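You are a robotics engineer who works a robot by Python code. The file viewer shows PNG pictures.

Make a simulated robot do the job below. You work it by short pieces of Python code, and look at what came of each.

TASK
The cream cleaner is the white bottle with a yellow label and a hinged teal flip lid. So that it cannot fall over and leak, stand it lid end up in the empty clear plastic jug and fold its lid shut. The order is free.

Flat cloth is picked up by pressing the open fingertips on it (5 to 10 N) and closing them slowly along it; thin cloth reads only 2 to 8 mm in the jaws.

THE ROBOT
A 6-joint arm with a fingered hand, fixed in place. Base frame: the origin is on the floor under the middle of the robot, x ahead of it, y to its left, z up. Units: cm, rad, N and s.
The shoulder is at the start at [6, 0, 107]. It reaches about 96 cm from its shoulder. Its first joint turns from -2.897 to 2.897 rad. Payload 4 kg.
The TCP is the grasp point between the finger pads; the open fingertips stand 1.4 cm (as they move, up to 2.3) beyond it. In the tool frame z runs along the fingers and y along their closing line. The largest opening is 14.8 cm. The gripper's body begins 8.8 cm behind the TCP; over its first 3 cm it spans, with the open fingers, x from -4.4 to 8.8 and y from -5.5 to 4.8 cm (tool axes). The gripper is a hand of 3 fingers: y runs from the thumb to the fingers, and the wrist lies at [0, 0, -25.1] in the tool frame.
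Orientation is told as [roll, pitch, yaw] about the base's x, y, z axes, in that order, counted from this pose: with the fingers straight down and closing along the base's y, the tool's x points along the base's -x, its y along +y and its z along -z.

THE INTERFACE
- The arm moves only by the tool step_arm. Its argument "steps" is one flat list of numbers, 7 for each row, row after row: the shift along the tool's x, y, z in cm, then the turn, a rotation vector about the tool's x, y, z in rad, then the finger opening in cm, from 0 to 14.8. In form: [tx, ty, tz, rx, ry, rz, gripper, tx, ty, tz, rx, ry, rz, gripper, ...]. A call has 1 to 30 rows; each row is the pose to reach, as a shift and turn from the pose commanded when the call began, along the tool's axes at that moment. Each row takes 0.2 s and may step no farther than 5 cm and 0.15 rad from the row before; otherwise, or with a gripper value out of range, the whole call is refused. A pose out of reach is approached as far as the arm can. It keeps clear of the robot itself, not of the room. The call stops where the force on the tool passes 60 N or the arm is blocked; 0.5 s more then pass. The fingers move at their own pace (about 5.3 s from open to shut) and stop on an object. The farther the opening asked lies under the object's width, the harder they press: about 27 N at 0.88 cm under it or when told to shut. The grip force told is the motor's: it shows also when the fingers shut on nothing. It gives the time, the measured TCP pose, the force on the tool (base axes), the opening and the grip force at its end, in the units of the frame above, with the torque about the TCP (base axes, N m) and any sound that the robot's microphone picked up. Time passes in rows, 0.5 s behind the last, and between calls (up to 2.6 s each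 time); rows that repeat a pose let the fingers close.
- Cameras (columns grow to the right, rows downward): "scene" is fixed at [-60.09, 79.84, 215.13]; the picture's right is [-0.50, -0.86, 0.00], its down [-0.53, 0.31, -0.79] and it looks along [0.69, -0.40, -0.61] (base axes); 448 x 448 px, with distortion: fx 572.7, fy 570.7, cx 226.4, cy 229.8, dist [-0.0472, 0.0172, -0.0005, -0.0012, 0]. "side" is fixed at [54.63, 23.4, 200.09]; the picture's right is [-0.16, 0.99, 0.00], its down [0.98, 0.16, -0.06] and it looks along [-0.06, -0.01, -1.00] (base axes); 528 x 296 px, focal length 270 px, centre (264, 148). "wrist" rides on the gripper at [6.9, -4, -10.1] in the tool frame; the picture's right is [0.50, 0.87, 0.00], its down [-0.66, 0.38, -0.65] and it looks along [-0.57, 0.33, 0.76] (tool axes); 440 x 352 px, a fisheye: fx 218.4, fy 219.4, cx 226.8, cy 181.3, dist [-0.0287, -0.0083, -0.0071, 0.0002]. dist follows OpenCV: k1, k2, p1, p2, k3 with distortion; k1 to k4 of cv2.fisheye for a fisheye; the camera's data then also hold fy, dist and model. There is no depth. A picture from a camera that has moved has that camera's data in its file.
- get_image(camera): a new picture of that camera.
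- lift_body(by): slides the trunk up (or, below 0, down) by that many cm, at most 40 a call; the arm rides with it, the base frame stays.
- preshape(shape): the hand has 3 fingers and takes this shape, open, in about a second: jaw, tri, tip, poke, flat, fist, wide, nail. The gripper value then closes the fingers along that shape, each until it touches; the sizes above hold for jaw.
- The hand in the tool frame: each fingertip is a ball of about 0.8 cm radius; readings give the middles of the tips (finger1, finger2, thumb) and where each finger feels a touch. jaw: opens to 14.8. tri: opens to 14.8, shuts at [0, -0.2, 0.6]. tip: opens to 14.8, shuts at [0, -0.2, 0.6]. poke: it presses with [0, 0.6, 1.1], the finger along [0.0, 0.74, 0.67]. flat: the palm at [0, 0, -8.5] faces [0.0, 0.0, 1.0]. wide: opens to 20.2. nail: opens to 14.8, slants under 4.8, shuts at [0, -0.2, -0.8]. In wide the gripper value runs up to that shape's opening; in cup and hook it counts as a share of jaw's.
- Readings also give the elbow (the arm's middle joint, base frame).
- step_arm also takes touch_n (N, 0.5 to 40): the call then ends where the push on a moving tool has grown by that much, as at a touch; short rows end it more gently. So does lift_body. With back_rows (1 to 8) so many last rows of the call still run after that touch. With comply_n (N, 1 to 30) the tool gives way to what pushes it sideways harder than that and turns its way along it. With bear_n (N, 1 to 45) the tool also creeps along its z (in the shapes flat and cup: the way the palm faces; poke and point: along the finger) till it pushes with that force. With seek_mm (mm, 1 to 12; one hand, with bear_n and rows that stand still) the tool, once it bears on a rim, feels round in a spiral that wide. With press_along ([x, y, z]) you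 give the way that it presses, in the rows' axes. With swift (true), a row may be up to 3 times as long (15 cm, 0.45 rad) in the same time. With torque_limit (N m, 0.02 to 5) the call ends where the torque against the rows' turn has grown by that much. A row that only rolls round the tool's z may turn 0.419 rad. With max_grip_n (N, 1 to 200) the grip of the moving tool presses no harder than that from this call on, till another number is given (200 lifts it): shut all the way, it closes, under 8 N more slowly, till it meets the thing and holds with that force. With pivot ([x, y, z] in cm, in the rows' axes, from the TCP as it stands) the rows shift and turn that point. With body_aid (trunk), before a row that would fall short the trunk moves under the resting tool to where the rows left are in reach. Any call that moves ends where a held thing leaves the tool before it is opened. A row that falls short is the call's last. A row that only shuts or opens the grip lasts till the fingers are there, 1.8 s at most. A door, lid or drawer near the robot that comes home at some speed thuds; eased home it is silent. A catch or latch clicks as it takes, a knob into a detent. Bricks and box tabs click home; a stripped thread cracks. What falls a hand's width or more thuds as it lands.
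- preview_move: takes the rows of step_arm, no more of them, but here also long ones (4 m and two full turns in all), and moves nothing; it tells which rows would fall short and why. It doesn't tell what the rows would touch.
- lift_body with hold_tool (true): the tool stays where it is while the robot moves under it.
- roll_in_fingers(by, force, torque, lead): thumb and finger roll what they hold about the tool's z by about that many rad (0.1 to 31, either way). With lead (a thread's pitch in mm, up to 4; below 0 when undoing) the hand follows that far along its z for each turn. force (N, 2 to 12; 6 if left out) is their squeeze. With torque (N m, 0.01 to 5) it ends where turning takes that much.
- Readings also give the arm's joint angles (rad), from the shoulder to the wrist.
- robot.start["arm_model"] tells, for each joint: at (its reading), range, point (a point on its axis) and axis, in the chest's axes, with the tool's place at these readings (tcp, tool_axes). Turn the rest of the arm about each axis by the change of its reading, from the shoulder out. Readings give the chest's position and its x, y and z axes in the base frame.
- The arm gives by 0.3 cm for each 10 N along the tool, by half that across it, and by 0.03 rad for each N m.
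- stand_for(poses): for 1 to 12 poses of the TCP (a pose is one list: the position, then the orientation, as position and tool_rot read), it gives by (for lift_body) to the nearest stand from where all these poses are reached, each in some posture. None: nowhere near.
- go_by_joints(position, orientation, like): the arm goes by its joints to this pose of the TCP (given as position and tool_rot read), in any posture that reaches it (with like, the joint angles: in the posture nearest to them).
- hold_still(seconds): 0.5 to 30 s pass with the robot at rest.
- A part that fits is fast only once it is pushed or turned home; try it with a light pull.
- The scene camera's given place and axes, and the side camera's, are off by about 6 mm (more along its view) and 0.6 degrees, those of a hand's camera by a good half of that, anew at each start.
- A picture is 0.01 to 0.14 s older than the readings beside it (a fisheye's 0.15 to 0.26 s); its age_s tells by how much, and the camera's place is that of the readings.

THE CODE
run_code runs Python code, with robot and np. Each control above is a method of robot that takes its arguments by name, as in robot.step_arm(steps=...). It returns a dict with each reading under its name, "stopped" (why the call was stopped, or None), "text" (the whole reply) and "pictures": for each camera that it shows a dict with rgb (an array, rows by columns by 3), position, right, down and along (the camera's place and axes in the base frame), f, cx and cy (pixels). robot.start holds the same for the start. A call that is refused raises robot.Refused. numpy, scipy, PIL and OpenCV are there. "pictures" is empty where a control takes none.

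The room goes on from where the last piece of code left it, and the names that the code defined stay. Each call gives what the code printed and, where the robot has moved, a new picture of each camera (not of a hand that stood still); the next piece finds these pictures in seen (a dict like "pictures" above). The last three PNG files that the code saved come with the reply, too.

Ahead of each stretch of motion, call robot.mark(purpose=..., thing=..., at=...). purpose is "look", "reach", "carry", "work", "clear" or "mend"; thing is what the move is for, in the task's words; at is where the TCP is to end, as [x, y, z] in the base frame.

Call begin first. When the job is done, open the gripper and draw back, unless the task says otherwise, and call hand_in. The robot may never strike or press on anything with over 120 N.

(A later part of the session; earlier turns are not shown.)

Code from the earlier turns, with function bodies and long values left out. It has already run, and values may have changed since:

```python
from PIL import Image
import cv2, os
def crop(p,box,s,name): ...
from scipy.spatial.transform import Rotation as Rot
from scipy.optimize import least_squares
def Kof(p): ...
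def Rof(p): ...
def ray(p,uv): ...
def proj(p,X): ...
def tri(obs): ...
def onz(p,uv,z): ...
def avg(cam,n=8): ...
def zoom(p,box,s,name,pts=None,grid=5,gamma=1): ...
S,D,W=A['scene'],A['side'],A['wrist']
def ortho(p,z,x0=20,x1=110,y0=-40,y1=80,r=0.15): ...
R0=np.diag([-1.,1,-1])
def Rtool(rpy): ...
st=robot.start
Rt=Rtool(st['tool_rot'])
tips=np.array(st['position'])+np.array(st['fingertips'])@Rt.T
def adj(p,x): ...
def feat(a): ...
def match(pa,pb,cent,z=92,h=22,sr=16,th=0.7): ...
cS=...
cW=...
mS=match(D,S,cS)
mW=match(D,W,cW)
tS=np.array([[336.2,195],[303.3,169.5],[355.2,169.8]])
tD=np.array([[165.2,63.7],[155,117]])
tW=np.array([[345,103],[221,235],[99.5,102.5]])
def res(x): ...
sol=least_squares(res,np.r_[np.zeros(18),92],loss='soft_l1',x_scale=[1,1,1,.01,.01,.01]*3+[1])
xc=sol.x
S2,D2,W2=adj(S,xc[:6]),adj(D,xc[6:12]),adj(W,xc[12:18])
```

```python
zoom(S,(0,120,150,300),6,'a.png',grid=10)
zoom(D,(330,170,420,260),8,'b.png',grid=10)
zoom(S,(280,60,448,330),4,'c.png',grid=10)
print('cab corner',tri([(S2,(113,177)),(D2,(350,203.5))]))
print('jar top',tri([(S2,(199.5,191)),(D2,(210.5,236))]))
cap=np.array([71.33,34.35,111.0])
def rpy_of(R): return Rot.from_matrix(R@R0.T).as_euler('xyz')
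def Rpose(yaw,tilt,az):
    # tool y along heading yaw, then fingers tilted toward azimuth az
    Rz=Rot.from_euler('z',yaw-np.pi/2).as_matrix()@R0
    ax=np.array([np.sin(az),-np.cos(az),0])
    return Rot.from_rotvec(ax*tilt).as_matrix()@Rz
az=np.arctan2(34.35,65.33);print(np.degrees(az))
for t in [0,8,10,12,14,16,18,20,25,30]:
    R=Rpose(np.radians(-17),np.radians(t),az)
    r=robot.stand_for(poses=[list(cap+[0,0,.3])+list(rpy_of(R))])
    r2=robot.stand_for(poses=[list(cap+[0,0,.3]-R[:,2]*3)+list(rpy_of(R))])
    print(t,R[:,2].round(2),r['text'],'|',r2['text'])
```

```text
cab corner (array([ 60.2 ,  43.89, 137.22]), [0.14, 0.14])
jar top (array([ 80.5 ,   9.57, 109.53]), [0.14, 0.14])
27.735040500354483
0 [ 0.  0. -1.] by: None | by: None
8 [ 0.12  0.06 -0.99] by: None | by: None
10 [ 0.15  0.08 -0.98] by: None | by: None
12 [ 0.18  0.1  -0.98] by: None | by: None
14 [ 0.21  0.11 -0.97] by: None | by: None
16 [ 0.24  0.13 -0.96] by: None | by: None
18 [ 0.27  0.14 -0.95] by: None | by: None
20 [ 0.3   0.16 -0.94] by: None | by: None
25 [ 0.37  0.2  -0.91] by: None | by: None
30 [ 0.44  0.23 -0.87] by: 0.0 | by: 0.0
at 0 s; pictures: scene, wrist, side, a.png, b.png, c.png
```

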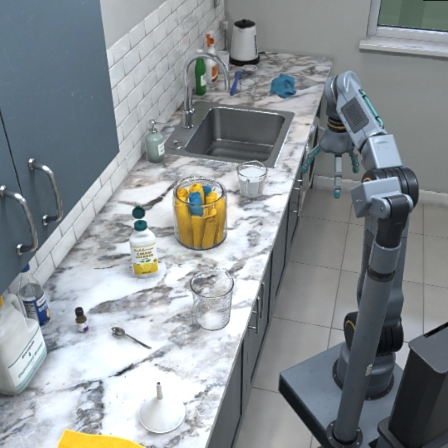

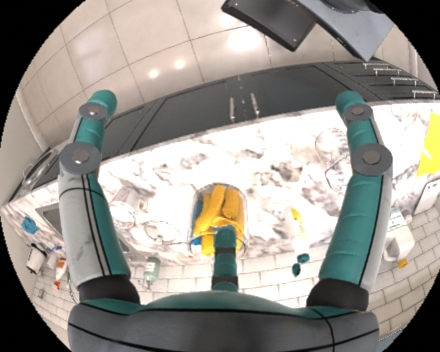

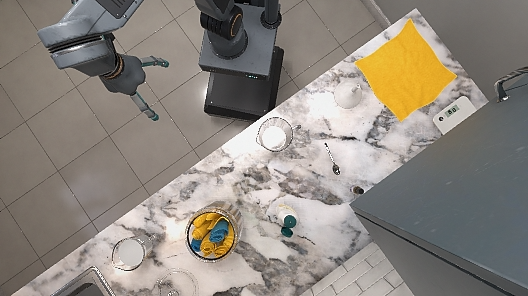

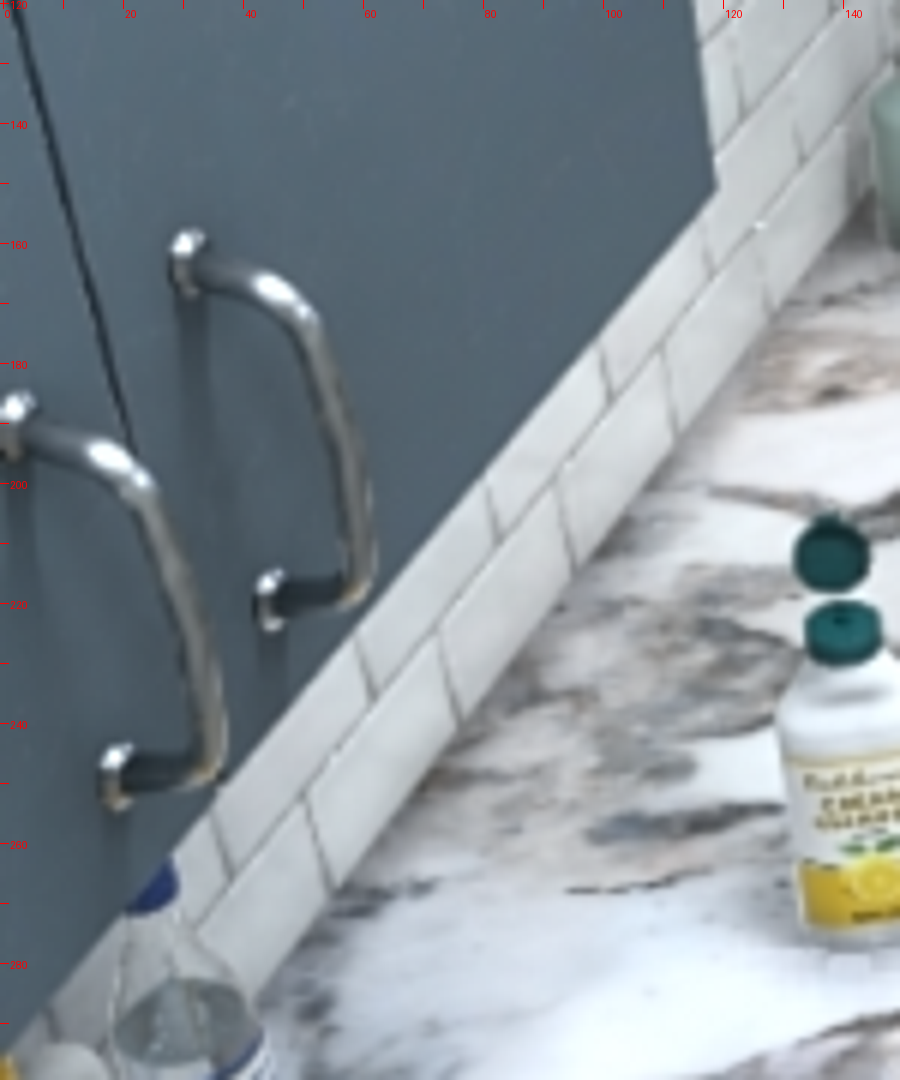

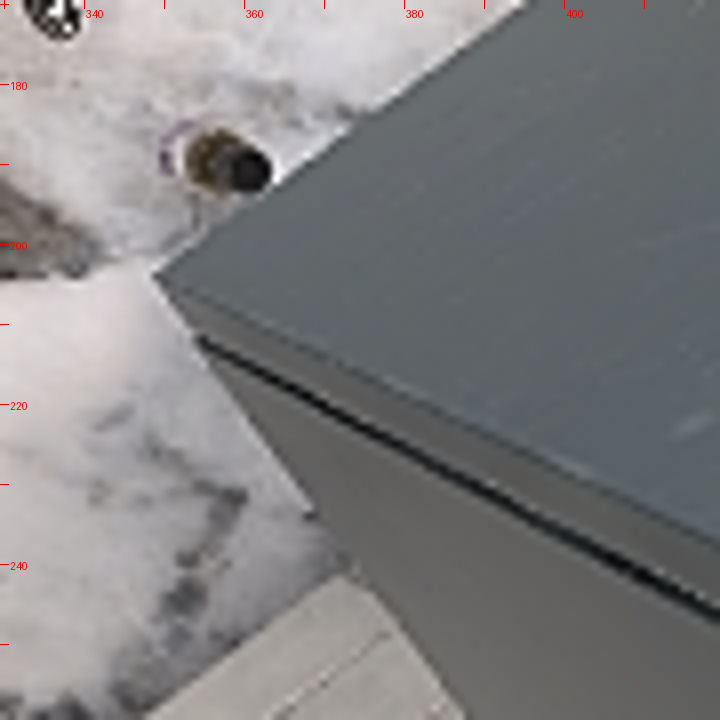

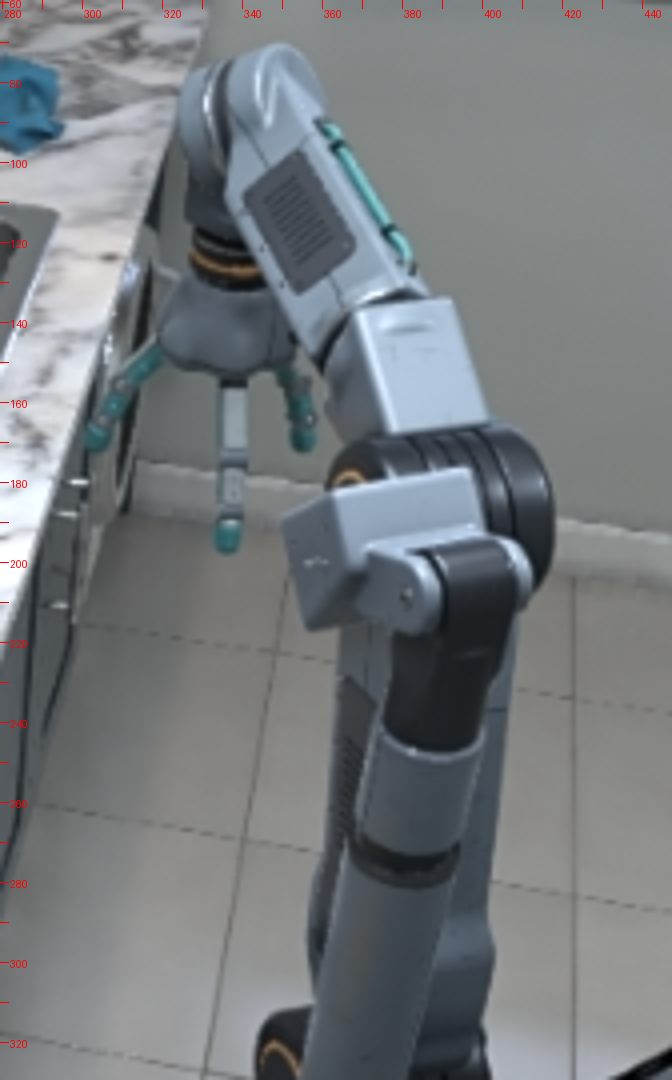

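```python
print('cab corner',tri([(S2,(118.7,150.5)),(D2,(348.5,203.7))]))
am=st['arm_model'];q0=np.array(am['at']);PT=np.array(am['point']);AX=np.array(am['axis']);RG=np.array(am['range'])
act=[0,1,3,4,5,6]
def fk(q,cz=106.94):
    R=np.eye(3);t=np.array([.05,-.01,cz]);pts=[]
    for i in range(7):
        pts.append(R@PT[i]+t)
        if i==2: continue
        Ri=Rot.from_rotvec(AX[i]/np.linalg.norm(AX[i])*(q[i]-q0[i])).as_matrix()
        t=t+R@(PT[i]-Ri@PT[i]);R=R@Ri
    return R@np.array(am['tcp'])+t,R@np.array(am['tool_axes']).T,np.array(pts)
def ik(p,R,qs,cz=106.94):
    def f(x):
        q=np.zeros(7);q[act]=x;a,b,_=fk(q,cz);return np.r_[a-p,30*Rot.from_matrix(b@R.T).as_rotvec()]
    s=least_squares(f,np.clip(np.array(qs)[act],RG[act,0]+1e-4,RG[act,1]-1e-4),bounds=(RG[act,0],RG[act,1]));q=np.zeros(7);q[act]=s.x
    return q,np.linalg.norm(s.fun)
print(np.degrees(np.arccos(AX[4]@AX[5])),np.degrees(np.arccos(AX[6]@AX[5])))
for cz in (106.94,115.5):
  for t in [10,15,20,25,30,45,60,90]:
    R=Rpose(np.radians(90),np.radians(t),az);q,e=ik(cap+[0,0,.3],R,q0,cz);print(cz,t,q.round(2),round(e,2),fk(q,cz)[2][5].round(1))
```

```text
cab corner (array([ 59.77,  41.43, 144.3 ]), [0.06, 0.06])
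59.98404767005292 59.98760888125472
106.94 10 [-0.49  1.08  0.    0.22 -0.64  1.96 -1.73] 3.43 [ 63.7  30.4 134.6]
106.94 15 [-0.49  1.07  0.    0.22 -0.6   1.89 -1.69] 1.76 [ 63.7  30.3 134.7]
106.94 20 [-0.49  1.07  0.    0.22 -0.57  1.82 -1.66] 0.08 [ 63.7  30.3 134.8]
106.94 25 [-0.49  0.85  0.    0.7  -0.38  1.35 -1.47] 0.0 [ 62.   29.4 134. ]
106.94 30 [-0.49  0.76  0.    0.92 -0.3   1.1  -1.38] 0.0 [ 60.2  28.5 133. ]
106.94 45 [-0.49  0.61  0.    1.33 -0.12  0.48 -1.2 ] 0.0 [ 55.6  26.1 129. ]
106.94 60 [-0.49  0.56  0.    1.6   0.04 -0.08 -1.08] 0.0 [ 52.1  24.3 123.8]
106.94 90 [-0.49  0.69  0.    1.85  0.31 -1.13 -0.78] 0.0 [ 49.1  22.7 111.3]
115.5 10 [-0.49  1.19  0.    0.22 -0.59  1.86 -1.68] 1.21 [ 66.1  31.6 135.6]
115.5 15 [-0.49  1.07  0.    0.48 -0.47  1.59 -1.56] 0.0 [ 65.6  31.3 135.5]
115.5 20 [-0.49  0.94  0.    0.78 -0.35  1.26 -1.44] 0.0 [ 63.7  30.4 134.9]
115.5 25 [-0.49  0.86  0.    0.97 -0.27  1.02 -1.36] 0.0 [ 62.   29.4 134. ]
115.5 30 [-0.49  0.8   0.    1.13 -0.21  0.81 -1.3 ] 0.0 [ 60.2  28.5 133. ]
115.5 45 [-0.49  0.7   0.    1.46 -0.06  0.23 -1.14] 0.0 [ 55.6  26.1 129. ]
115.5 60 [-0.49  0.68  0.    1.69  0.08 -0.32 -1.01] 0.0 [ 52.1  24.3 123.8]
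115.5 90 [-0.49  0.87  0.    1.85  0.38 -1.35 -0.71] 0.0 [ 49.1  22.7 111.3]
at 0 s; pictures: none, as the robot has not moved
```

```python
cmd_p=np.array(st['position']);cmd_R=Rtool(st['tool_rot'])
def rows_of(poses):
    out=[]
    for p,R,g in poses:
        out+=list(cmd_R.T@(np.array(p)-cmd_p))+list(Rot.from_matrix(cmd_R.T@R).as_rotvec())+[g]
    return [float(v) for v in out]
for t in [12,14,16,20,22,25]:
    R=Rpose(np.radians(103),np.radians(t),az)
    r=robot.preview_move(steps=rows_of([(cap+[-6,-3,8],R,10),(cap+[0,0,.3],R,10)]))
    print(t,r['text'])
```

```text
12 would fall short: row 1, 2 (row 1: the arm is stretched; short by 2.0 cm and 0.017 rad; no clear posture reaches the last pose from here; it does with the tool turned by [0.436, -0.279, 0.052] rad about the base axes; with body_aid the robot looks for a place from which the rows are in reach)
fingertips at the last pose, as now bent (base frame): [[63.7, 36.9, 109.5], [77.3, 39.9, 112.3], [73.3, 26.5, 110.2]]
14 would fall short: row 2 (row 2: the arm is stretched; short by 10.2 cm and 0.0 rad; no clear posture reaches the last pose from here; it does with the tool turned by [0.436, -0.279, 0.07] rad about the base axes; with body_aid the robot looks for a place from which the rows are in reach)
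fingertips at the last pose, as now bent (base frame): [[63.8, 36.9, 109.3], [77.3, 39.9, 112.6], [73.4, 26.5, 110.2]]
16 would fall short: row 2 (row 2: the arm is stretched; short by 6.5 cm and 0.0 rad; the last pose is in reach with the trunk moved by 5.0 cm; with body_aid the robot looks for a place from which the rows are in reach)
fingertips at the last pose, as now bent (base frame): [[63.9, 37.0, 109.1], [77.2, 39.9, 112.8], [73.4, 26.5, 110.1]]
20 every row is in reach
fingertips at the last pose, as now bent (base frame): [[64.0, 37.0, 108.7], [77.1, 39.8, 113.4], [73.5, 26.5, 110.0]]
22 every row is in reach
fingertips at the last pose, as now bent (base frame): [[64.1, 37.1, 108.5], [77.0, 39.8, 113.6], [73.5, 26.6, 109.9]]
25 every row is in reach
fingertips at the last pose, as now bent (base frame): [[64.2, 37.2, 108.3], [76.9, 39.7, 114.0], [73.6, 26.6, 109.8]]
at 0 s; pictures: scene, wrist, side
```

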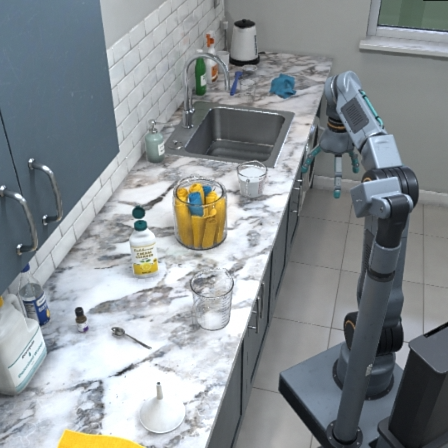

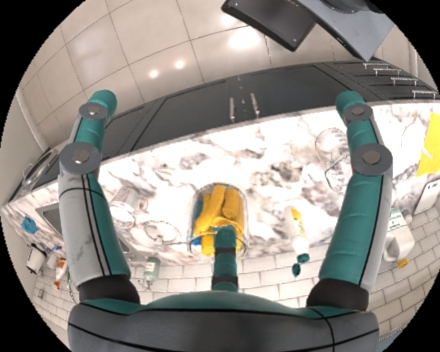

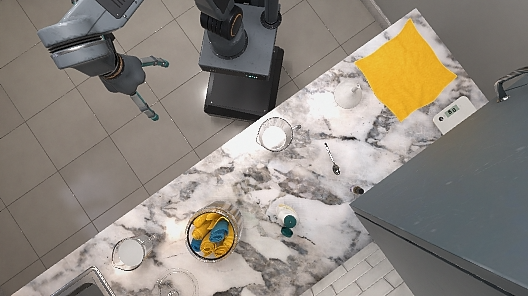

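```python
from scipy.interpolate import CubicSpline
from scipy.spatial.transform import Slerp
cmd_g=14.8
def plan(wps,R1=None,g1=None,step=3.5,n=None,rfrac=1.0,gfirst=False):
    R1=cmd_R if R1 is None else R1;g1=cmd_g if g1 is None else g1
    P_=np.array([cmd_p]+[np.array(w,float) for w in wps]);s=np.r_[0,np.cumsum(np.linalg.norm(np.diff(P_,axis=0),axis=1)+1e-6)]
    cs=CubicSpline(s,P_,bc_type='natural');ang=np.linalg.norm(Rot.from_matrix(cmd_R.T@R1).as_rotvec())
    if n is None: n=int(max(2,np.ceil(1.3*s[-1]/step),np.ceil(1.3*ang/.13/rfrac)))
    sl=Slerp([0,1],Rot.from_matrix([cmd_R,R1]));out=[]
    for i in range(1,n+1):
        t=i/n;u=.4*t+.6*(3*t*t-2*t**3)
        out.append((cs(u*s[-1]),sl(min(1,u/rfrac)).as_matrix(),g1 if gfirst else cmd_g+(g1-cmd_g)*t))
    return out
def run(poses,**kw):
    global cmd_p,cmd_R,cmd_g,last
    r=robot.step_arm(steps=rows_of(poses),**kw);last=r
    cmd_g=poses[-1][2]
    if r['stopped'] or np.linalg.norm(np.array(r['position'])-poses[-1][0])>1.0:
        cmd_p=np.array(r['position']);cmd_R=Rtool(r['tool_rot']);print('!! resync')
    else: cmd_p=np.array(poses[-1][0]);cmd_R=poses[-1][1]
    print(r['text']);print('cmd',cmd_p.round(2),rpy_of(cmd_R).round(3));return r
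def tipsb(r): return (np.array(r['position'])+np.array(r['fingertips'])@Rtool(r['tool_rot']).T).round(2)
Rg=Rpose(np.radians(107),np.radians(15),az)
robot.mark(purpose='reach',thing='cream cleaner',at=[71.2,34.3,111.7])
r=robot.lift_body(by=8.6,hold_tool=True);print(r['text'])
cmd_p=np.array(r['position']);cmd_R=Rtool(r['tool_rot'])
ps=plan([[49,10,122.5],[58.5,23.5,119.5]],Rg,8.0)
print(robot.preview_move(steps=rows_of(ps+[(cap+[-2.2,-1.2,6],Rg,8),(cap+[-.2,-.1,.8],Rg,8)]))['text'])
r=run(ps)
```

```text
time_s: 1.8
position: [39.97, -10.56, 131.06]
tool_rot: [0.0, -0.001, 0.0]
force: [0.3, -0.1, 0.7]
torque: [0.03, -0.01, -0.01]
gripper_width: 14.77
finger_force: 0.0
shape: jaw
fingertips: [[7.12, 4.07, 0.6], [-7.1, 4.11, 0.58], [0.04, -8.16, 0.52]]
joint angles: [0.304, 0.016, 0.0, 1.628, -0.565, 1.81, -2.44]
elbow: [10.18, -1.4, 154.63]
trunk travel left (down, up): [-58.7, 0.3]
chest position: [-0.05, -0.1, 115.45]
chest axes: [[1.0, 0.0, 0.0], [0.0, 1.0, -0.0002], [0.0, 0.0002, 1.0]]
every row is in reach
fingertips at the last pose, as now bent (base frame): [[63.7, 36.2, 109.7], [76.9, 40.1, 113.4], [73.9, 26.5, 111.0]]
time_s: 6.2
position: [58.66, 23.43, 119.68]
tool_rot: [0.051, -0.257, 0.285]
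force: [0.0, 0.4, -0.4]
torque: [0.0, 0.0, 0.01]
gripper_width: 7.94
finger_force: 0.0
shape: jaw
fingertips: [[4.13, 2.34, 0.59], [-4.11, 2.32, 0.62], [0.09, -4.76, 0.58]]
joint angles: [-0.408, 0.442, 0.0, 1.419, -0.302, 1.197, -1.796]
elbow: [24.63, 8.07, 149.2]
joints allow a turn about the tool's z of: [4.712, -1.222]
trunk travel left (down, up): [-58.7, 0.3]
chest position: [-0.01, 0.17, 115.43]
chest axes: [[1.0, 0.0, -0.0004], [0.0, 1.0, -0.0008], [0.0004, 0.0008, 1.0]]
cmd [ 58.5  23.5 119.5] [ 0.05  -0.257  0.29 ]
at 6 s; pictures: scene, wrist, side
```

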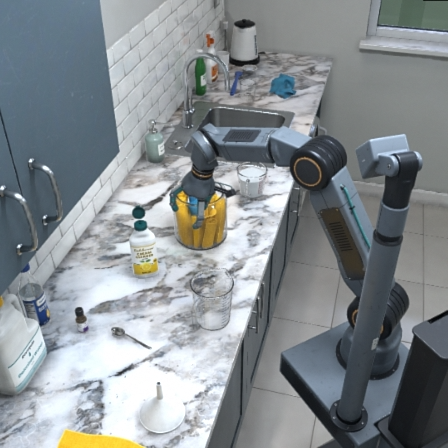

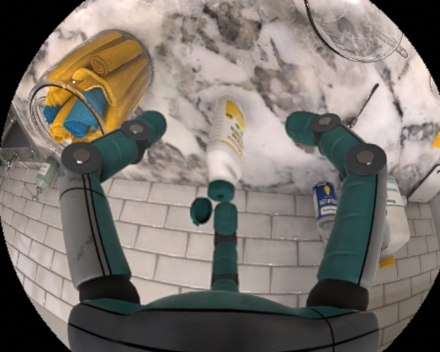

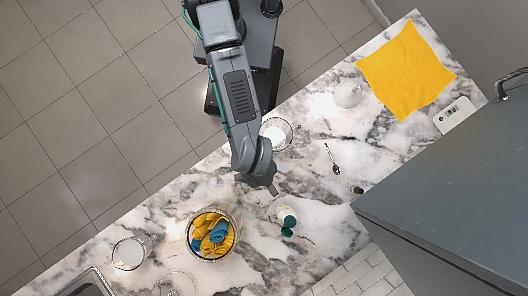

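```python
B={c:avg(c,6) for c in ['scene','side','wrist']};rB=last
WB=adj(B['wrist'],xc[12:18])
def circ(c,r,n=24,N=(0,0,1)):
    N=np.array(N,float);N/=np.linalg.norm(N);a=np.cross(N,[.3,1,0.01]);a/=np.linalg.norm(a);b=np.cross(N,a);t=np.linspace(0,2*np.pi,n,endpoint=False)
    return np.array(c)+r*(np.outer(np.cos(t),a)+np.outer(np.sin(t),b))
zoom(WB,(182,155,252,232),14,'a.png',pts=[[71.33,34.35,111.79],[74.17,33.52,113.6],[74.65,33.24,115.87]],gamma=.7)
zoom(WB,(170,80,270,235),7,'b.png')
zoom(WB,(50,90,400,260),3,'c.png',pts=tipsb(rB),grid=10)
print(WB['position'])
```

```text
[ 51.23809736  17.08890322 127.78308859]
at 6 s; pictures: a.png, b.png, c.png
```

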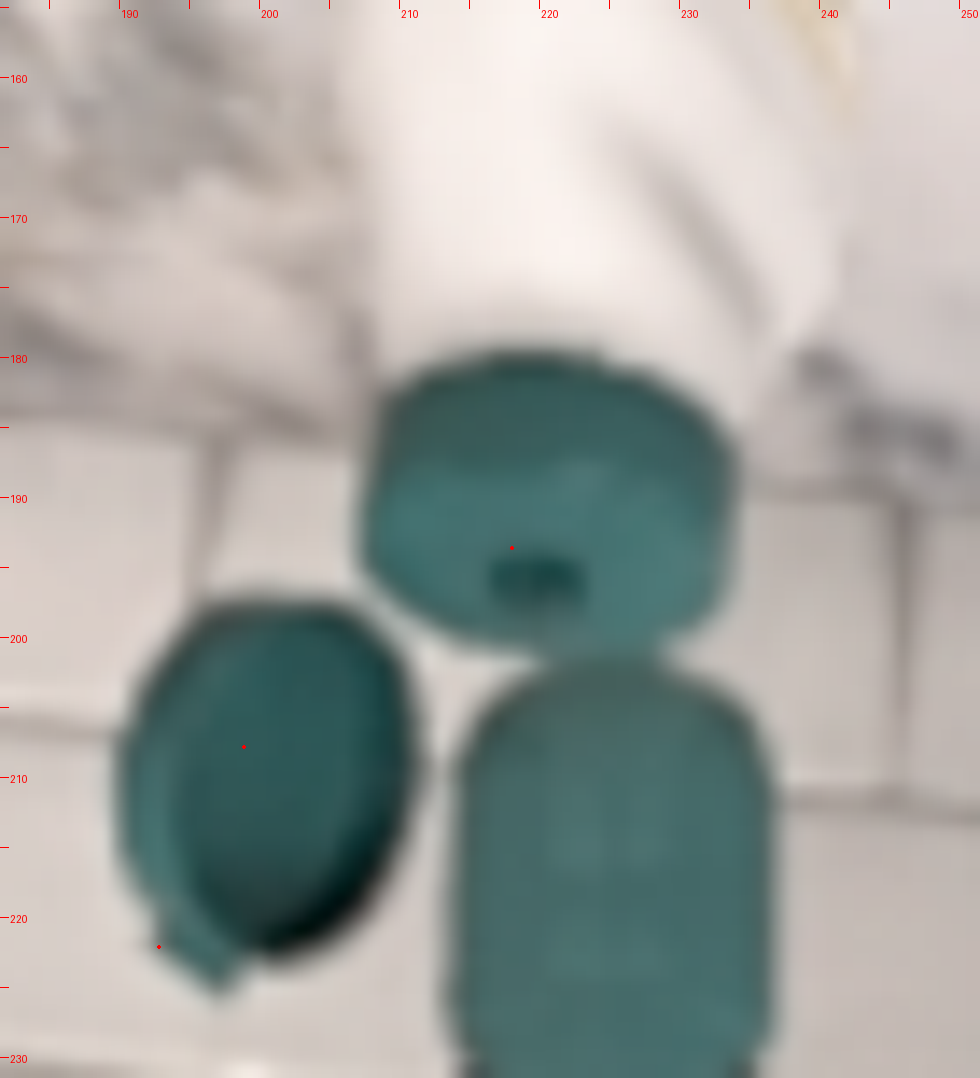

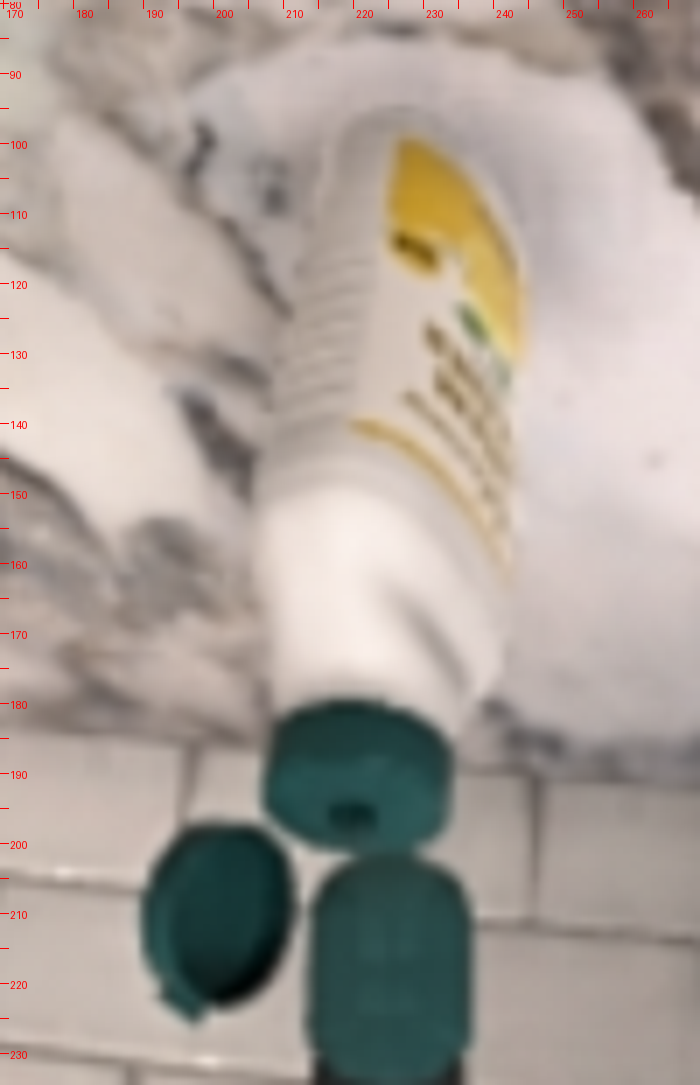

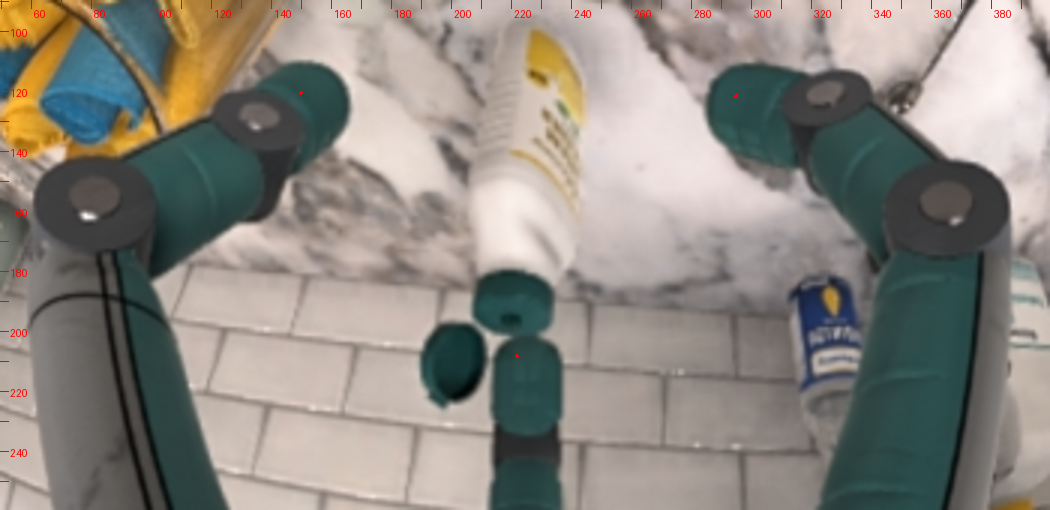

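```python
cB=[(320,262),(405,255),(380,305),(535,430),(500,275),(600,290),(565,290),(420,465),(520,480),(570,408),(590,470),(640,440),(450,350),(490,530),(630,125),(400,450)]
mB=match(D,B['wrist'],cB);print([(m[3],round(m[2],2)) for m in mB])
tipsB=tipsb(rB);tB=np.array([[299.5,124.5],[225,211],[151.5,124]])
views=[dict(p=W,m=mW,tips=tips,t=tW,sp=(303,260.3)),dict(p=B['wrist'],m=mB,tips=tipsB,t=tB,sp=(219.8,196.6))]
def res(x):
    s,d=adj(S,x[:6]),adj(D,x[6:12]);z=x[18];sp=x[19:22];r=[]
    def mm(ms,c,sg):
        for a,b,_,_ in ms:
            o,dd=ray(d,a);X=o+dd*(z-o[2])/dd[2];r.extend((proj(c,X)[0]-b)/sg)
    mm(mS,s,.4)
    for i,v in enumerate(views):
        e=x[22+6*i:28+6*i]
        w0=adj(v['p'],x[12:18]);w=adj(w0,e);mm(v['m'],w,.5)
        if v['t'] is not None: r.extend((proj(w0,v['tips'])-v['t']).ravel()/2.)
        r.extend((proj(w,sp)[0]-v['sp'])/.5);r.extend(e/[.07,.07,.07,.002,.002,.002])
    r.extend((proj(s,sp)[0]-(139.6,222.8))/.4);r.extend((proj(d,sp)[0]-(290,221.5))/.4)
    r+=list((proj(s,tips)-tS).ravel()/.6)+list((proj(d,tips[:2])-tD).ravel()/.6)
    r+=list(x[:6]/[.5,.5,1,.008,.008,.008])+list(x[6:12]/[.5,.5,1,.008,.008,.008])+list(x[12:18]/[.3,.3,.5,.005,.005,.005])
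    return np.array(r)
def solve():
    global xc,S2,D2
    sol=least_squares(res,np.r_[xc[:19],71.3,34.3,111.8,np.zeros(6*len(views))],loss='soft_l1',x_scale=[1,1,1,.01,.01,.01]*3+[1]*4+[1,1,1,.01,.01,.01]*len(views));xc=sol.x
    np.set_printoptions(suppress=True);print(xc.round(3),np.abs(sol.fun).max(),np.sqrt((sol.fun**2).mean()))
    S2,D2=adj(S,xc[:6]),adj(D,xc[6:12])
solve()
WB=adj(adj(B['wrist'],xc[12:18]),xc[28:34])
sp=xc[19:22]
pts=np.r_[circ(sp-[0,0,.3],1.85),circ(sp-[0,0,1.6],1.85)]
zoom(WB,(182,155,252,232),12,'a.png',pts=pts,gamma=.7)
zoom(S2,(115,198,175,285),10,'b.png',pts=pts)
print('lid c',tri([(S2,(138,212.3)),(D2,(286.5,231.7)),(WB,(200.7,210))]))
print('lid tip',tri([(S2,(137.5,205.3)),(WB,(195,223.8))]))
print('rim',tri([(S2,(211.5,283)),(D2,(275.2,134))]))
```

```text
[((405, 255), 0.78), ((380, 305), 0.93), ((500, 275), 0.99), ((565, 290), 0.73), ((520, 480), 0.98), ((640, 440), 0.82), ((450, 350), 0.95), ((630, 125), 0.99)]
[ -0.095   0.184  -1.241   0.007   0.007   0.001   0.107   0.228  -0.104
  -0.      0.      0.      0.176   0.341   0.071   0.003   0.001   0.006
  90.868  71.714  34.876 111.641   0.007   0.022   0.003   0.001  -0.
   0.001  -0.023  -0.038  -0.042  -0.001   0.001   0.   ] 5.6863776005383215 0.9121603125717852
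lid c (array([ 74.63,  34.03, 113.38]), [0.04, 0.01, 0.05])
lid tip (array([ 75.1 ,  33.76, 115.62]), [0.05, 0.05])
rim (array([ 43.59,  25.69, 105.16]), [0.03, 0.03])
at 6 s; pictures: a.png, b.png
```

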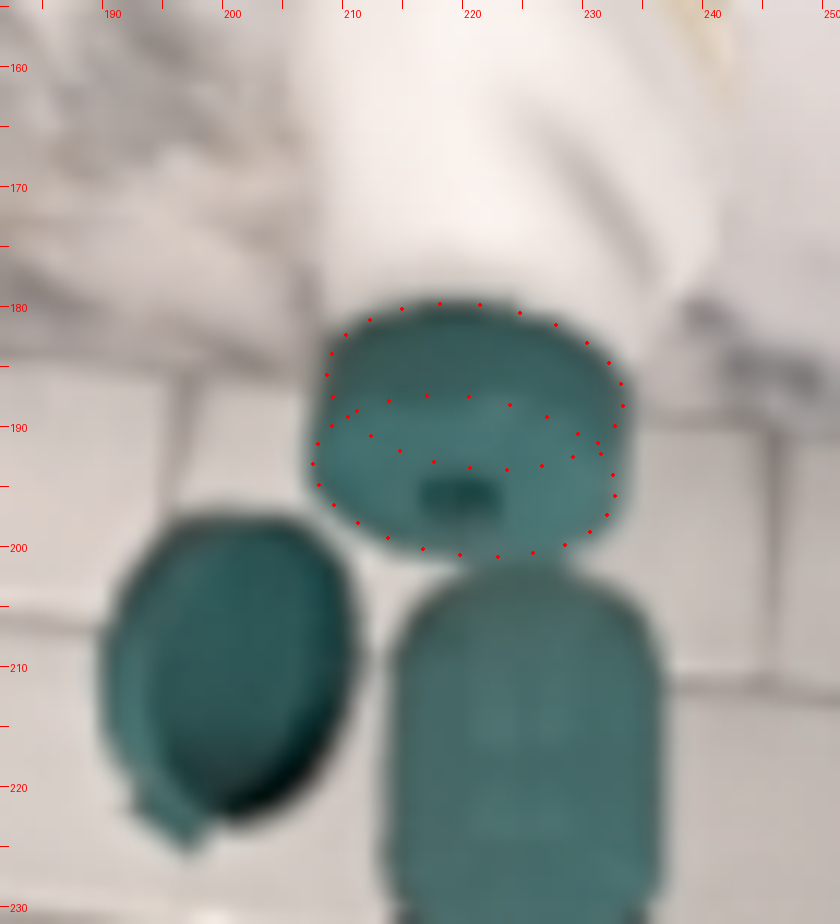

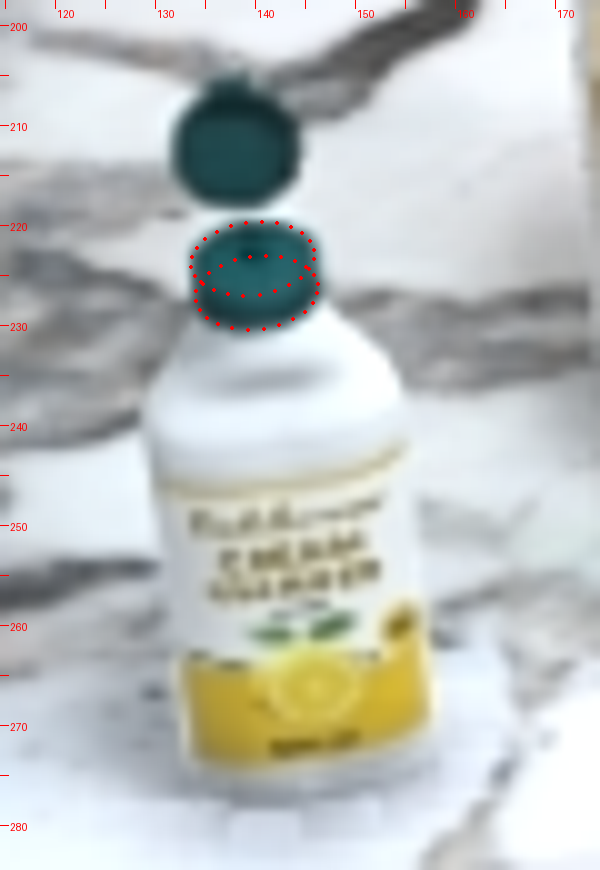

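```python
Rg=Rpose(np.radians(107),np.radians(16.5),az)
G=np.array([71.7,34.85,110.3])-0.6*Rg[:,2]
pre=G-3.5*Rg[:,2]
ps=plan([[66.5,30.7,118.0],pre],Rg,7.0,step=2.5)
q=np.array(last['joint angles'])
for p,R,g in ps+[(G,Rg,7)]:
    q,e=ik(p,R,q,115.43);print(p.round(1),q.round(2),round(e,2))
robot.mark(purpose='reach',thing='cream cleaner',at=[float(v) for v in G])
r=run(ps)
C={c:avg(c,6) for c in ['scene','wrist']};rC=last
WC=adj(C['wrist'],xc[12:18])
zoom(WC,(130,90,320,240),6,'a.png',pts=np.r_[pts,tipsb(rC)],gamma=.7)
zoom(adj(C['scene'],xc[:6]),(105,170,185,260),10,'b.png',pts=np.r_[pts,tipsb(rC)])
```

```text
[ 59.3  24.2 119.5] [-0.42  0.47  0.    1.39 -0.31  1.2  -1.79] 0.0
[ 60.4  25.2 119.5] [-0.43  0.51  0.    1.32 -0.32  1.23 -1.78] 0.0
[ 61.9  26.5 119.4] [-0.44  0.56  0.    1.24 -0.34  1.27 -1.79] 0.0
[ 63.4  28.  119.2] [-0.45  0.62  0.    1.14 -0.36  1.32 -1.79] 0.0
[ 65.1  29.4 118.7] [-0.46  0.69  0.    1.02 -0.38  1.37 -1.79] 0.0
[ 66.6  30.8 117.9] [-0.47  0.76  0.    0.91 -0.4   1.41 -1.8 ] 0.0
[ 68.   32.  116.9] [-0.48  0.83  0.    0.81 -0.42  1.45 -1.81] 0.0
[ 69.2  33.  115.8] [-0.48  0.89  0.    0.71 -0.43  1.49 -1.82] 0.0
[ 70.1  33.8 114.9] [-0.49  0.95  0.    0.62 -0.45  1.53 -1.83] 0.0
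[ 70.7  34.3 114.2] [-0.49  1.    0.    0.54 -0.46  1.56 -1.84] 0.0
[ 71.5  34.8 110.9] [-0.49  1.04  0.    0.55 -0.43  1.49 -1.81] 0.0
time_s: 8.8
position: [70.86, 34.32, 114.26]
tool_rot: [0.055, -0.278, 0.286]
force: [0.8, 0.3, 0.1]
torque: [0.05, -0.02, -0.03]
gripper_width: 7.04
finger_force: 0.0
shape: jaw
fingertips: [[3.7, 2.15, 0.62], [-3.74, 2.22, 0.63], [-0.04, -4.3, 0.64]]
joint angles: [-0.485, 1.016, 0.0, 0.496, -0.478, 1.606, -1.857]
elbow: [36.93, 16.54, 132.75]
joints allow a turn about the tool's z of: [4.712, -1.047]
trunk travel left (down, up): [-58.7, 0.3]
chest position: [0.03, 0.2, 115.43]
chest axes: [[1.0, 0.0, -0.0008], [0.0, 1.0, -0.001], [0.0008, 0.001, 1.0]]
cmd [ 70.67  34.31 114.23] [ 0.055 -0.283  0.289]
at 9 s; pictures: scene, wrist, side, a.png, b.png
```

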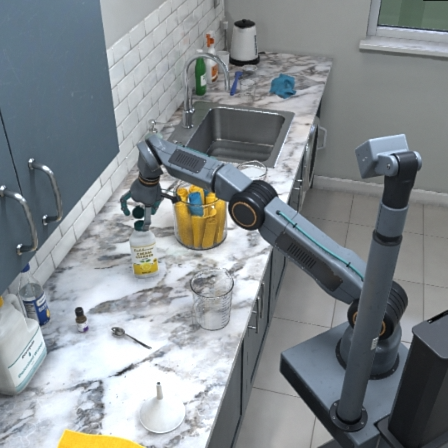

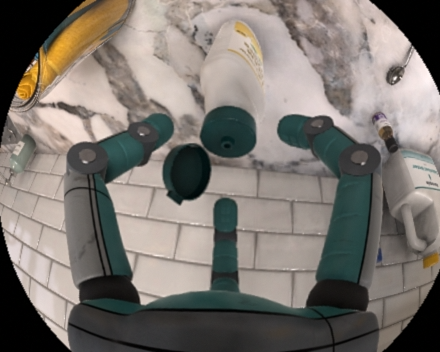

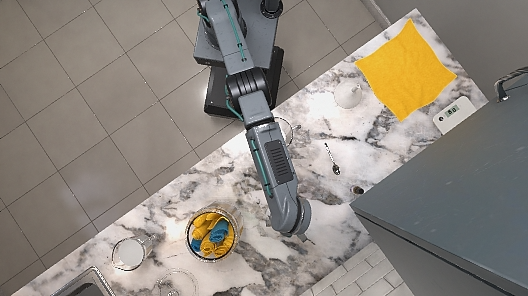

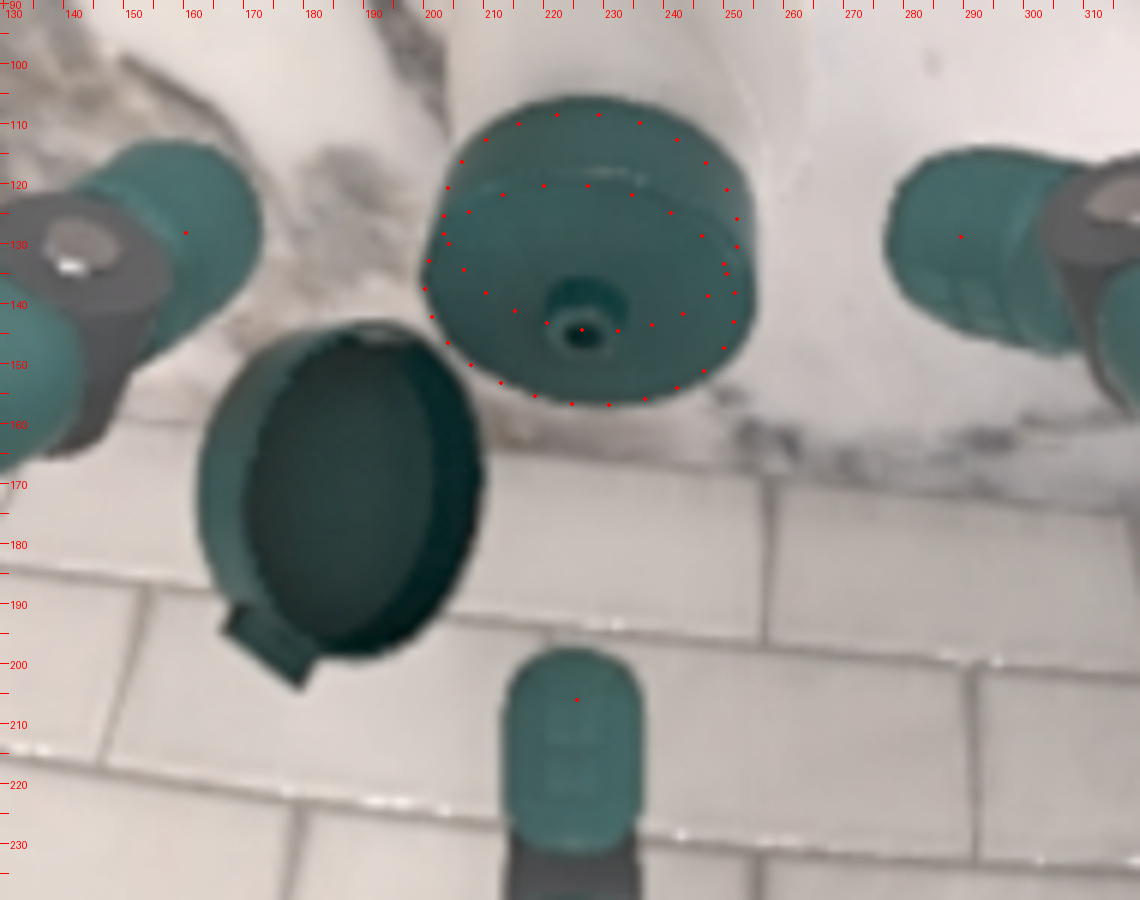

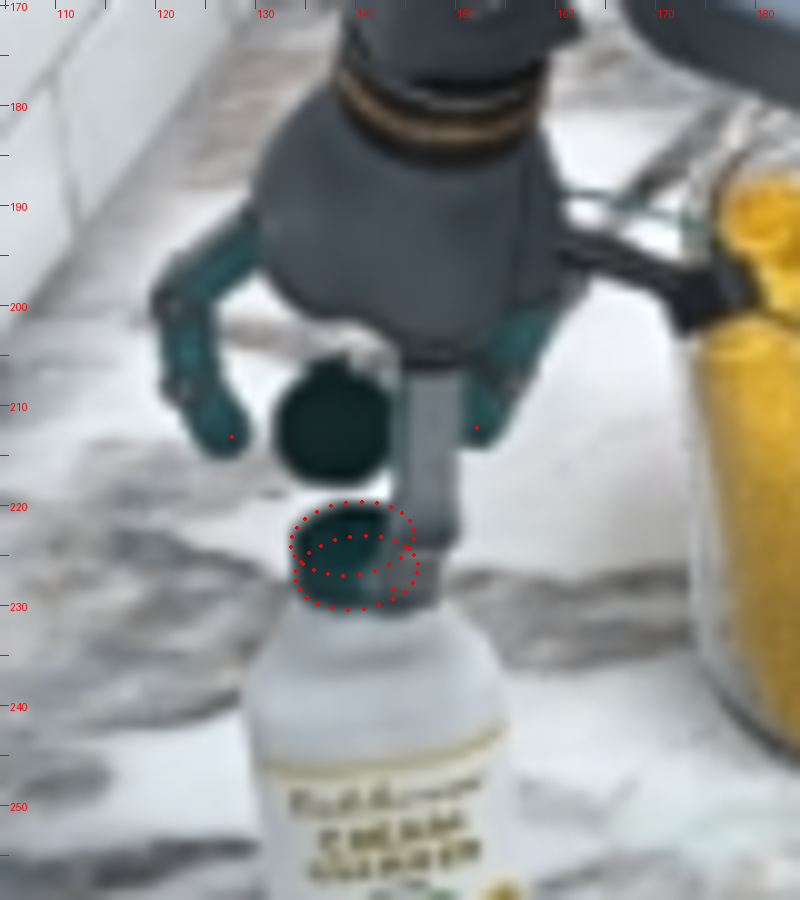

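```python
mC=match(D,C['wrist'],cB+[(600,410),(555,515),(440,500)],th=.85);print([(m[3],round(m[2],2)) for m in mC])
views[1]['m']=[m for m in mB if m[2]>.85];views[1]['sp']=(219.7,197.0)
views.append(dict(p=C['wrist'],m=mC,tips=tipsb(rC),t=np.array([[292.5,129],[225,209],[158,127.5]]),sp=(226.8,143)))
solve()
WB=adj(adj(B['wrist'],xc[12:18]),xc[28:34]);WC=adj(adj(C['wrist'],xc[12:18]),xc[34:40])
sp=xc[19:22]
pts=np.r_[circ(sp-[0,0,.35],1.93),circ(sp-[0,0,1.7],1.93)]
zoom(WC,(130,90,320,240),6,'a.png',pts=np.r_[pts,tipsb(rC)],gamma=.7)
zoom(WB,(182,155,252,232),12,'b.png',pts=pts,gamma=.7)
zoom(WC,(180,10,290,160),6,'c.png',gamma=1.3)
t1=tri([(WB,(192,221.8)),(WC,(166.3,194.3))]);t2=tri([(WB,(197.5,225.5)),(WC,(179.5,204.5))]);print(t1,t2)
print('lid c',tri([(S2,(138,212.3)),(D2,(286.5,231.7)),(WB,(200.7,210)),(WC,(186.3,171))]))
print('lid tip',tri([(S2,(137.5,205.3)),(WB,(195,223.8)),(WC,(173,199.4))]))
print('rim',tri([(S2,(211.5,283)),(D2,(275.2,134))]))
```

```text
[((600, 290), 0.97), ((565, 290), 0.99), ((420, 465), 0.96), ((440, 500), 0.98)]
[ -0.019   0.181  -1.229   0.007   0.007   0.001   0.107   0.216  -0.036
  -0.      0.      0.001   0.17    0.314   0.186   0.003   0.      0.007
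  90.824  71.671  34.906 111.622   0.004   0.021  -0.008   0.001  -0.
   0.001  -0.003  -0.052  -0.029  -0.002   0.      0.     -0.02    0.009
  -0.008   0.      0.     -0.   ] 1.7734164641558436 0.5711545116473197
(array([ 75.09,  33.21, 115.46]), [0.0, 0.0]) (array([ 75.88,  34.84, 115.25]), [0.02, 0.02])
lid c (array([ 74.6 ,  34.05, 113.3 ]), [0.02, 0.02, 0.02, 0.03])
lid tip (array([ 75.07,  33.78, 115.55]), [0.03, 0.01, 0.03])
rim (array([ 43.56,  25.68, 105.12]), [0.03, 0.03])
at 9 s; pictures: a.png, b.png, c.png
```

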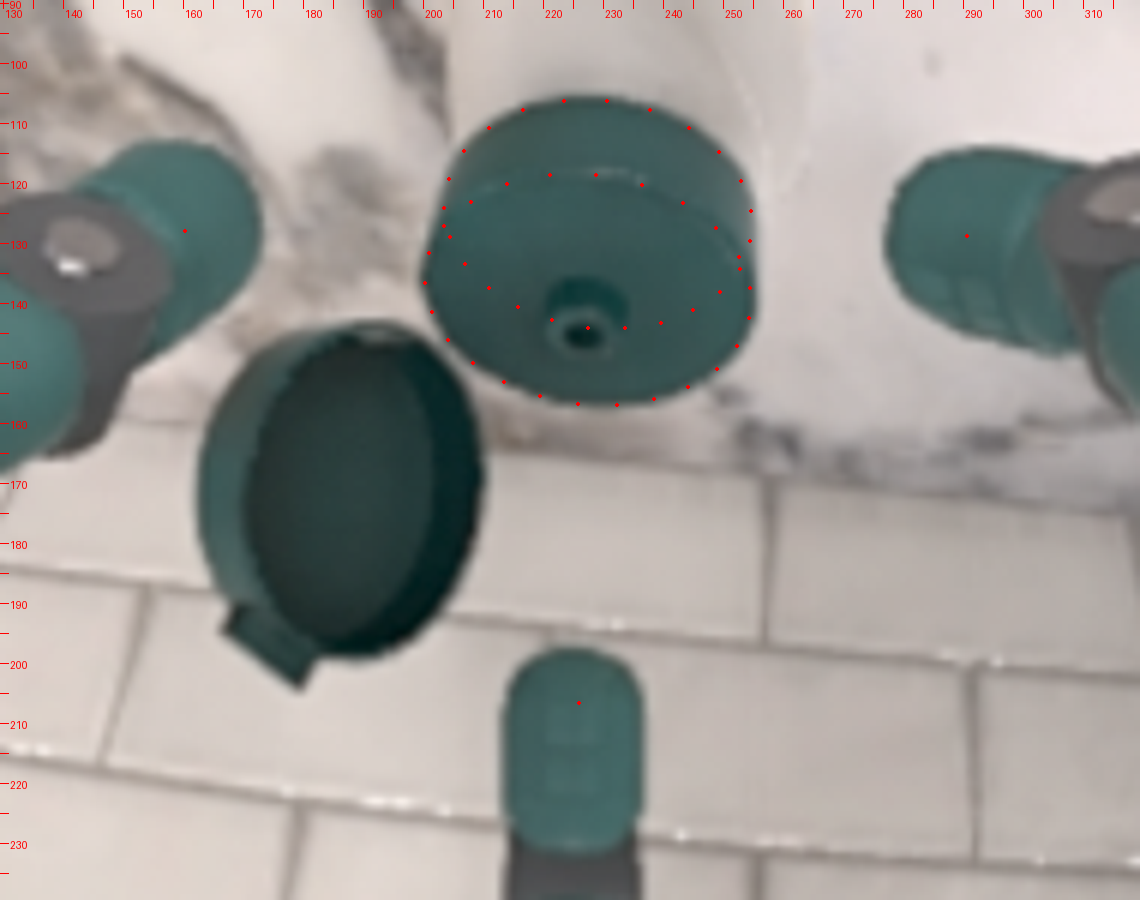

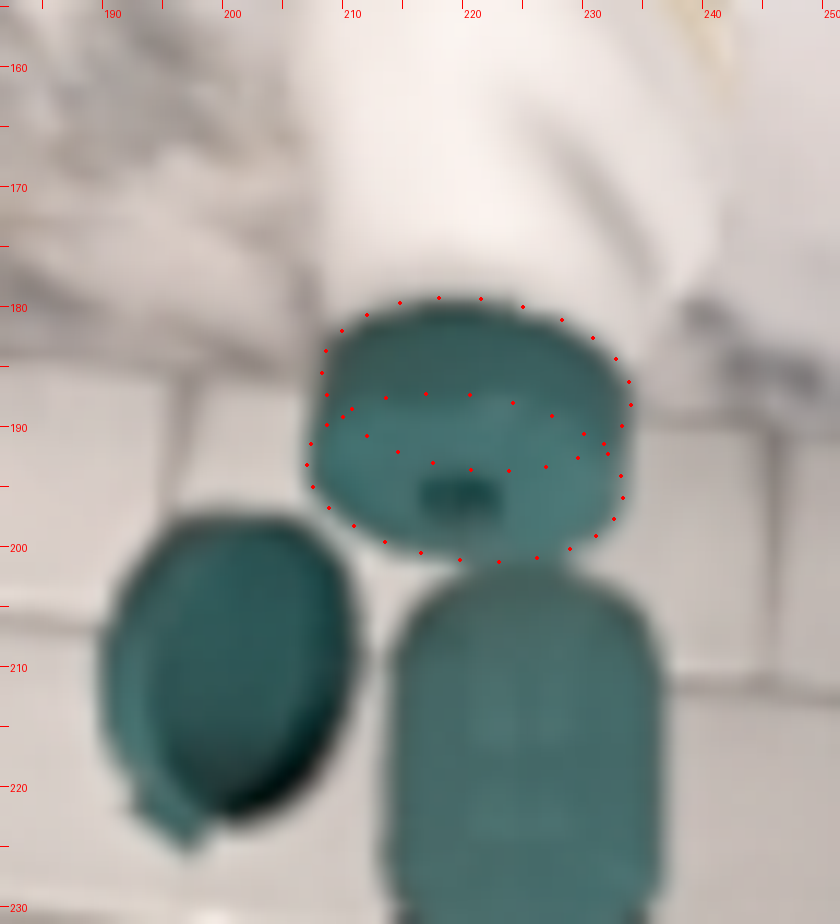

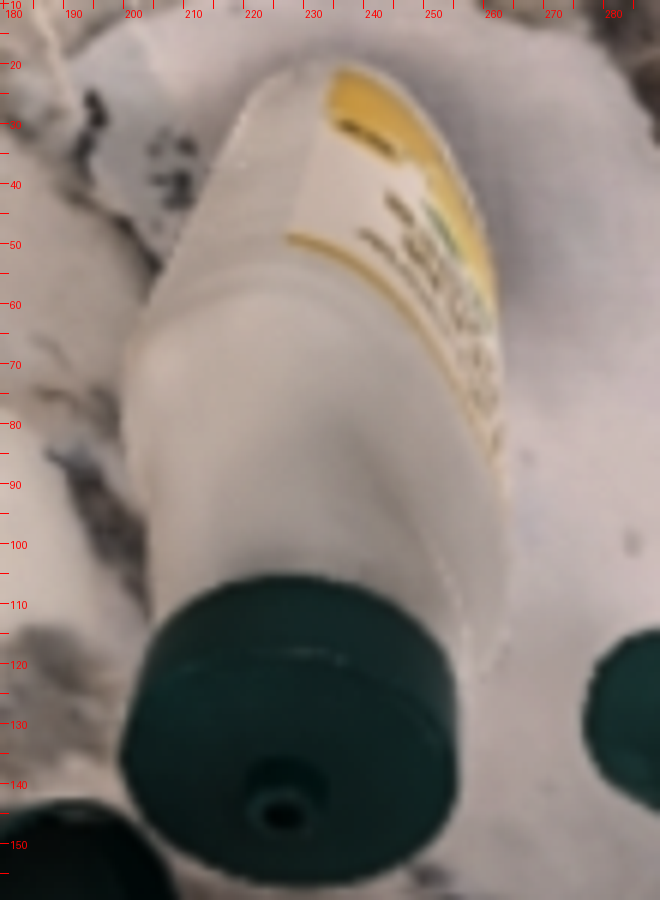

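```python
G=np.array([71.38,34.82,110.8])
robot.mark(purpose='reach',thing='cream cleaner',at=[float(v) for v in G])
ps=plan([G],Rg,5.2,n=5)+[(G,Rg,2.6)]
r=run(ps);print(tipsb(r))
E={c:avg(c,4) for c in ['scene','wrist']};rE=last
WE=adj(E['wrist'],xc[12:18])
zoom(WE,(130,90,320,270),5,'a.png',pts=np.r_[pts,tipsb(rE)],gamma=.7)
zoom(adj(E['scene'],xc[:6]),(105,180,185,285),9,'b.png',pts=np.r_[pts,tipsb(rE)])
```

```text
time_s: 12.1
position: [71.65, 34.72, 110.83]
tool_rot: [0.055, -0.278, 0.286]
force: [0.3, 0.1, -3.5]
torque: [0.0, 0.02, 0.0]
gripper_width: 3.81
finger_force: 27.4
shape: jaw
fingertips: [[2.19, 1.35, 0.55], [-1.99, 1.19, 0.42], [0.01, -2.52, 0.47]]
touch: [[1.84, 1.1, 0.29], [-1.5, 0.9, 0.28], [0.05, -2.02, 0.56]]
joint angles: [-0.487, 1.044, 0.0, 0.545, -0.44, 1.506, -1.817]
elbow: [37.75, 16.71, 131.96]
joints allow a turn about the tool's z of: [4.712, -1.047]
trunk travel left (down, up): [-58.7, 0.3]
chest position: [0.14, 0.25, 115.26]
chest axes: [[1.0, 0.0, -0.0013], [0.0, 1.0, -0.0013], [0.0013, 0.0013, 1.0]]
cmd [ 71.38  34.82 110.8 ] [ 0.055 -0.283  0.289]
[[ 69.37  35.48 109.77]
 [ 73.24  36.45 111.04]
 [ 72.5   32.38 110.24]]
at 12 s; pictures: scene, wrist, side, a.png, b.png
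```

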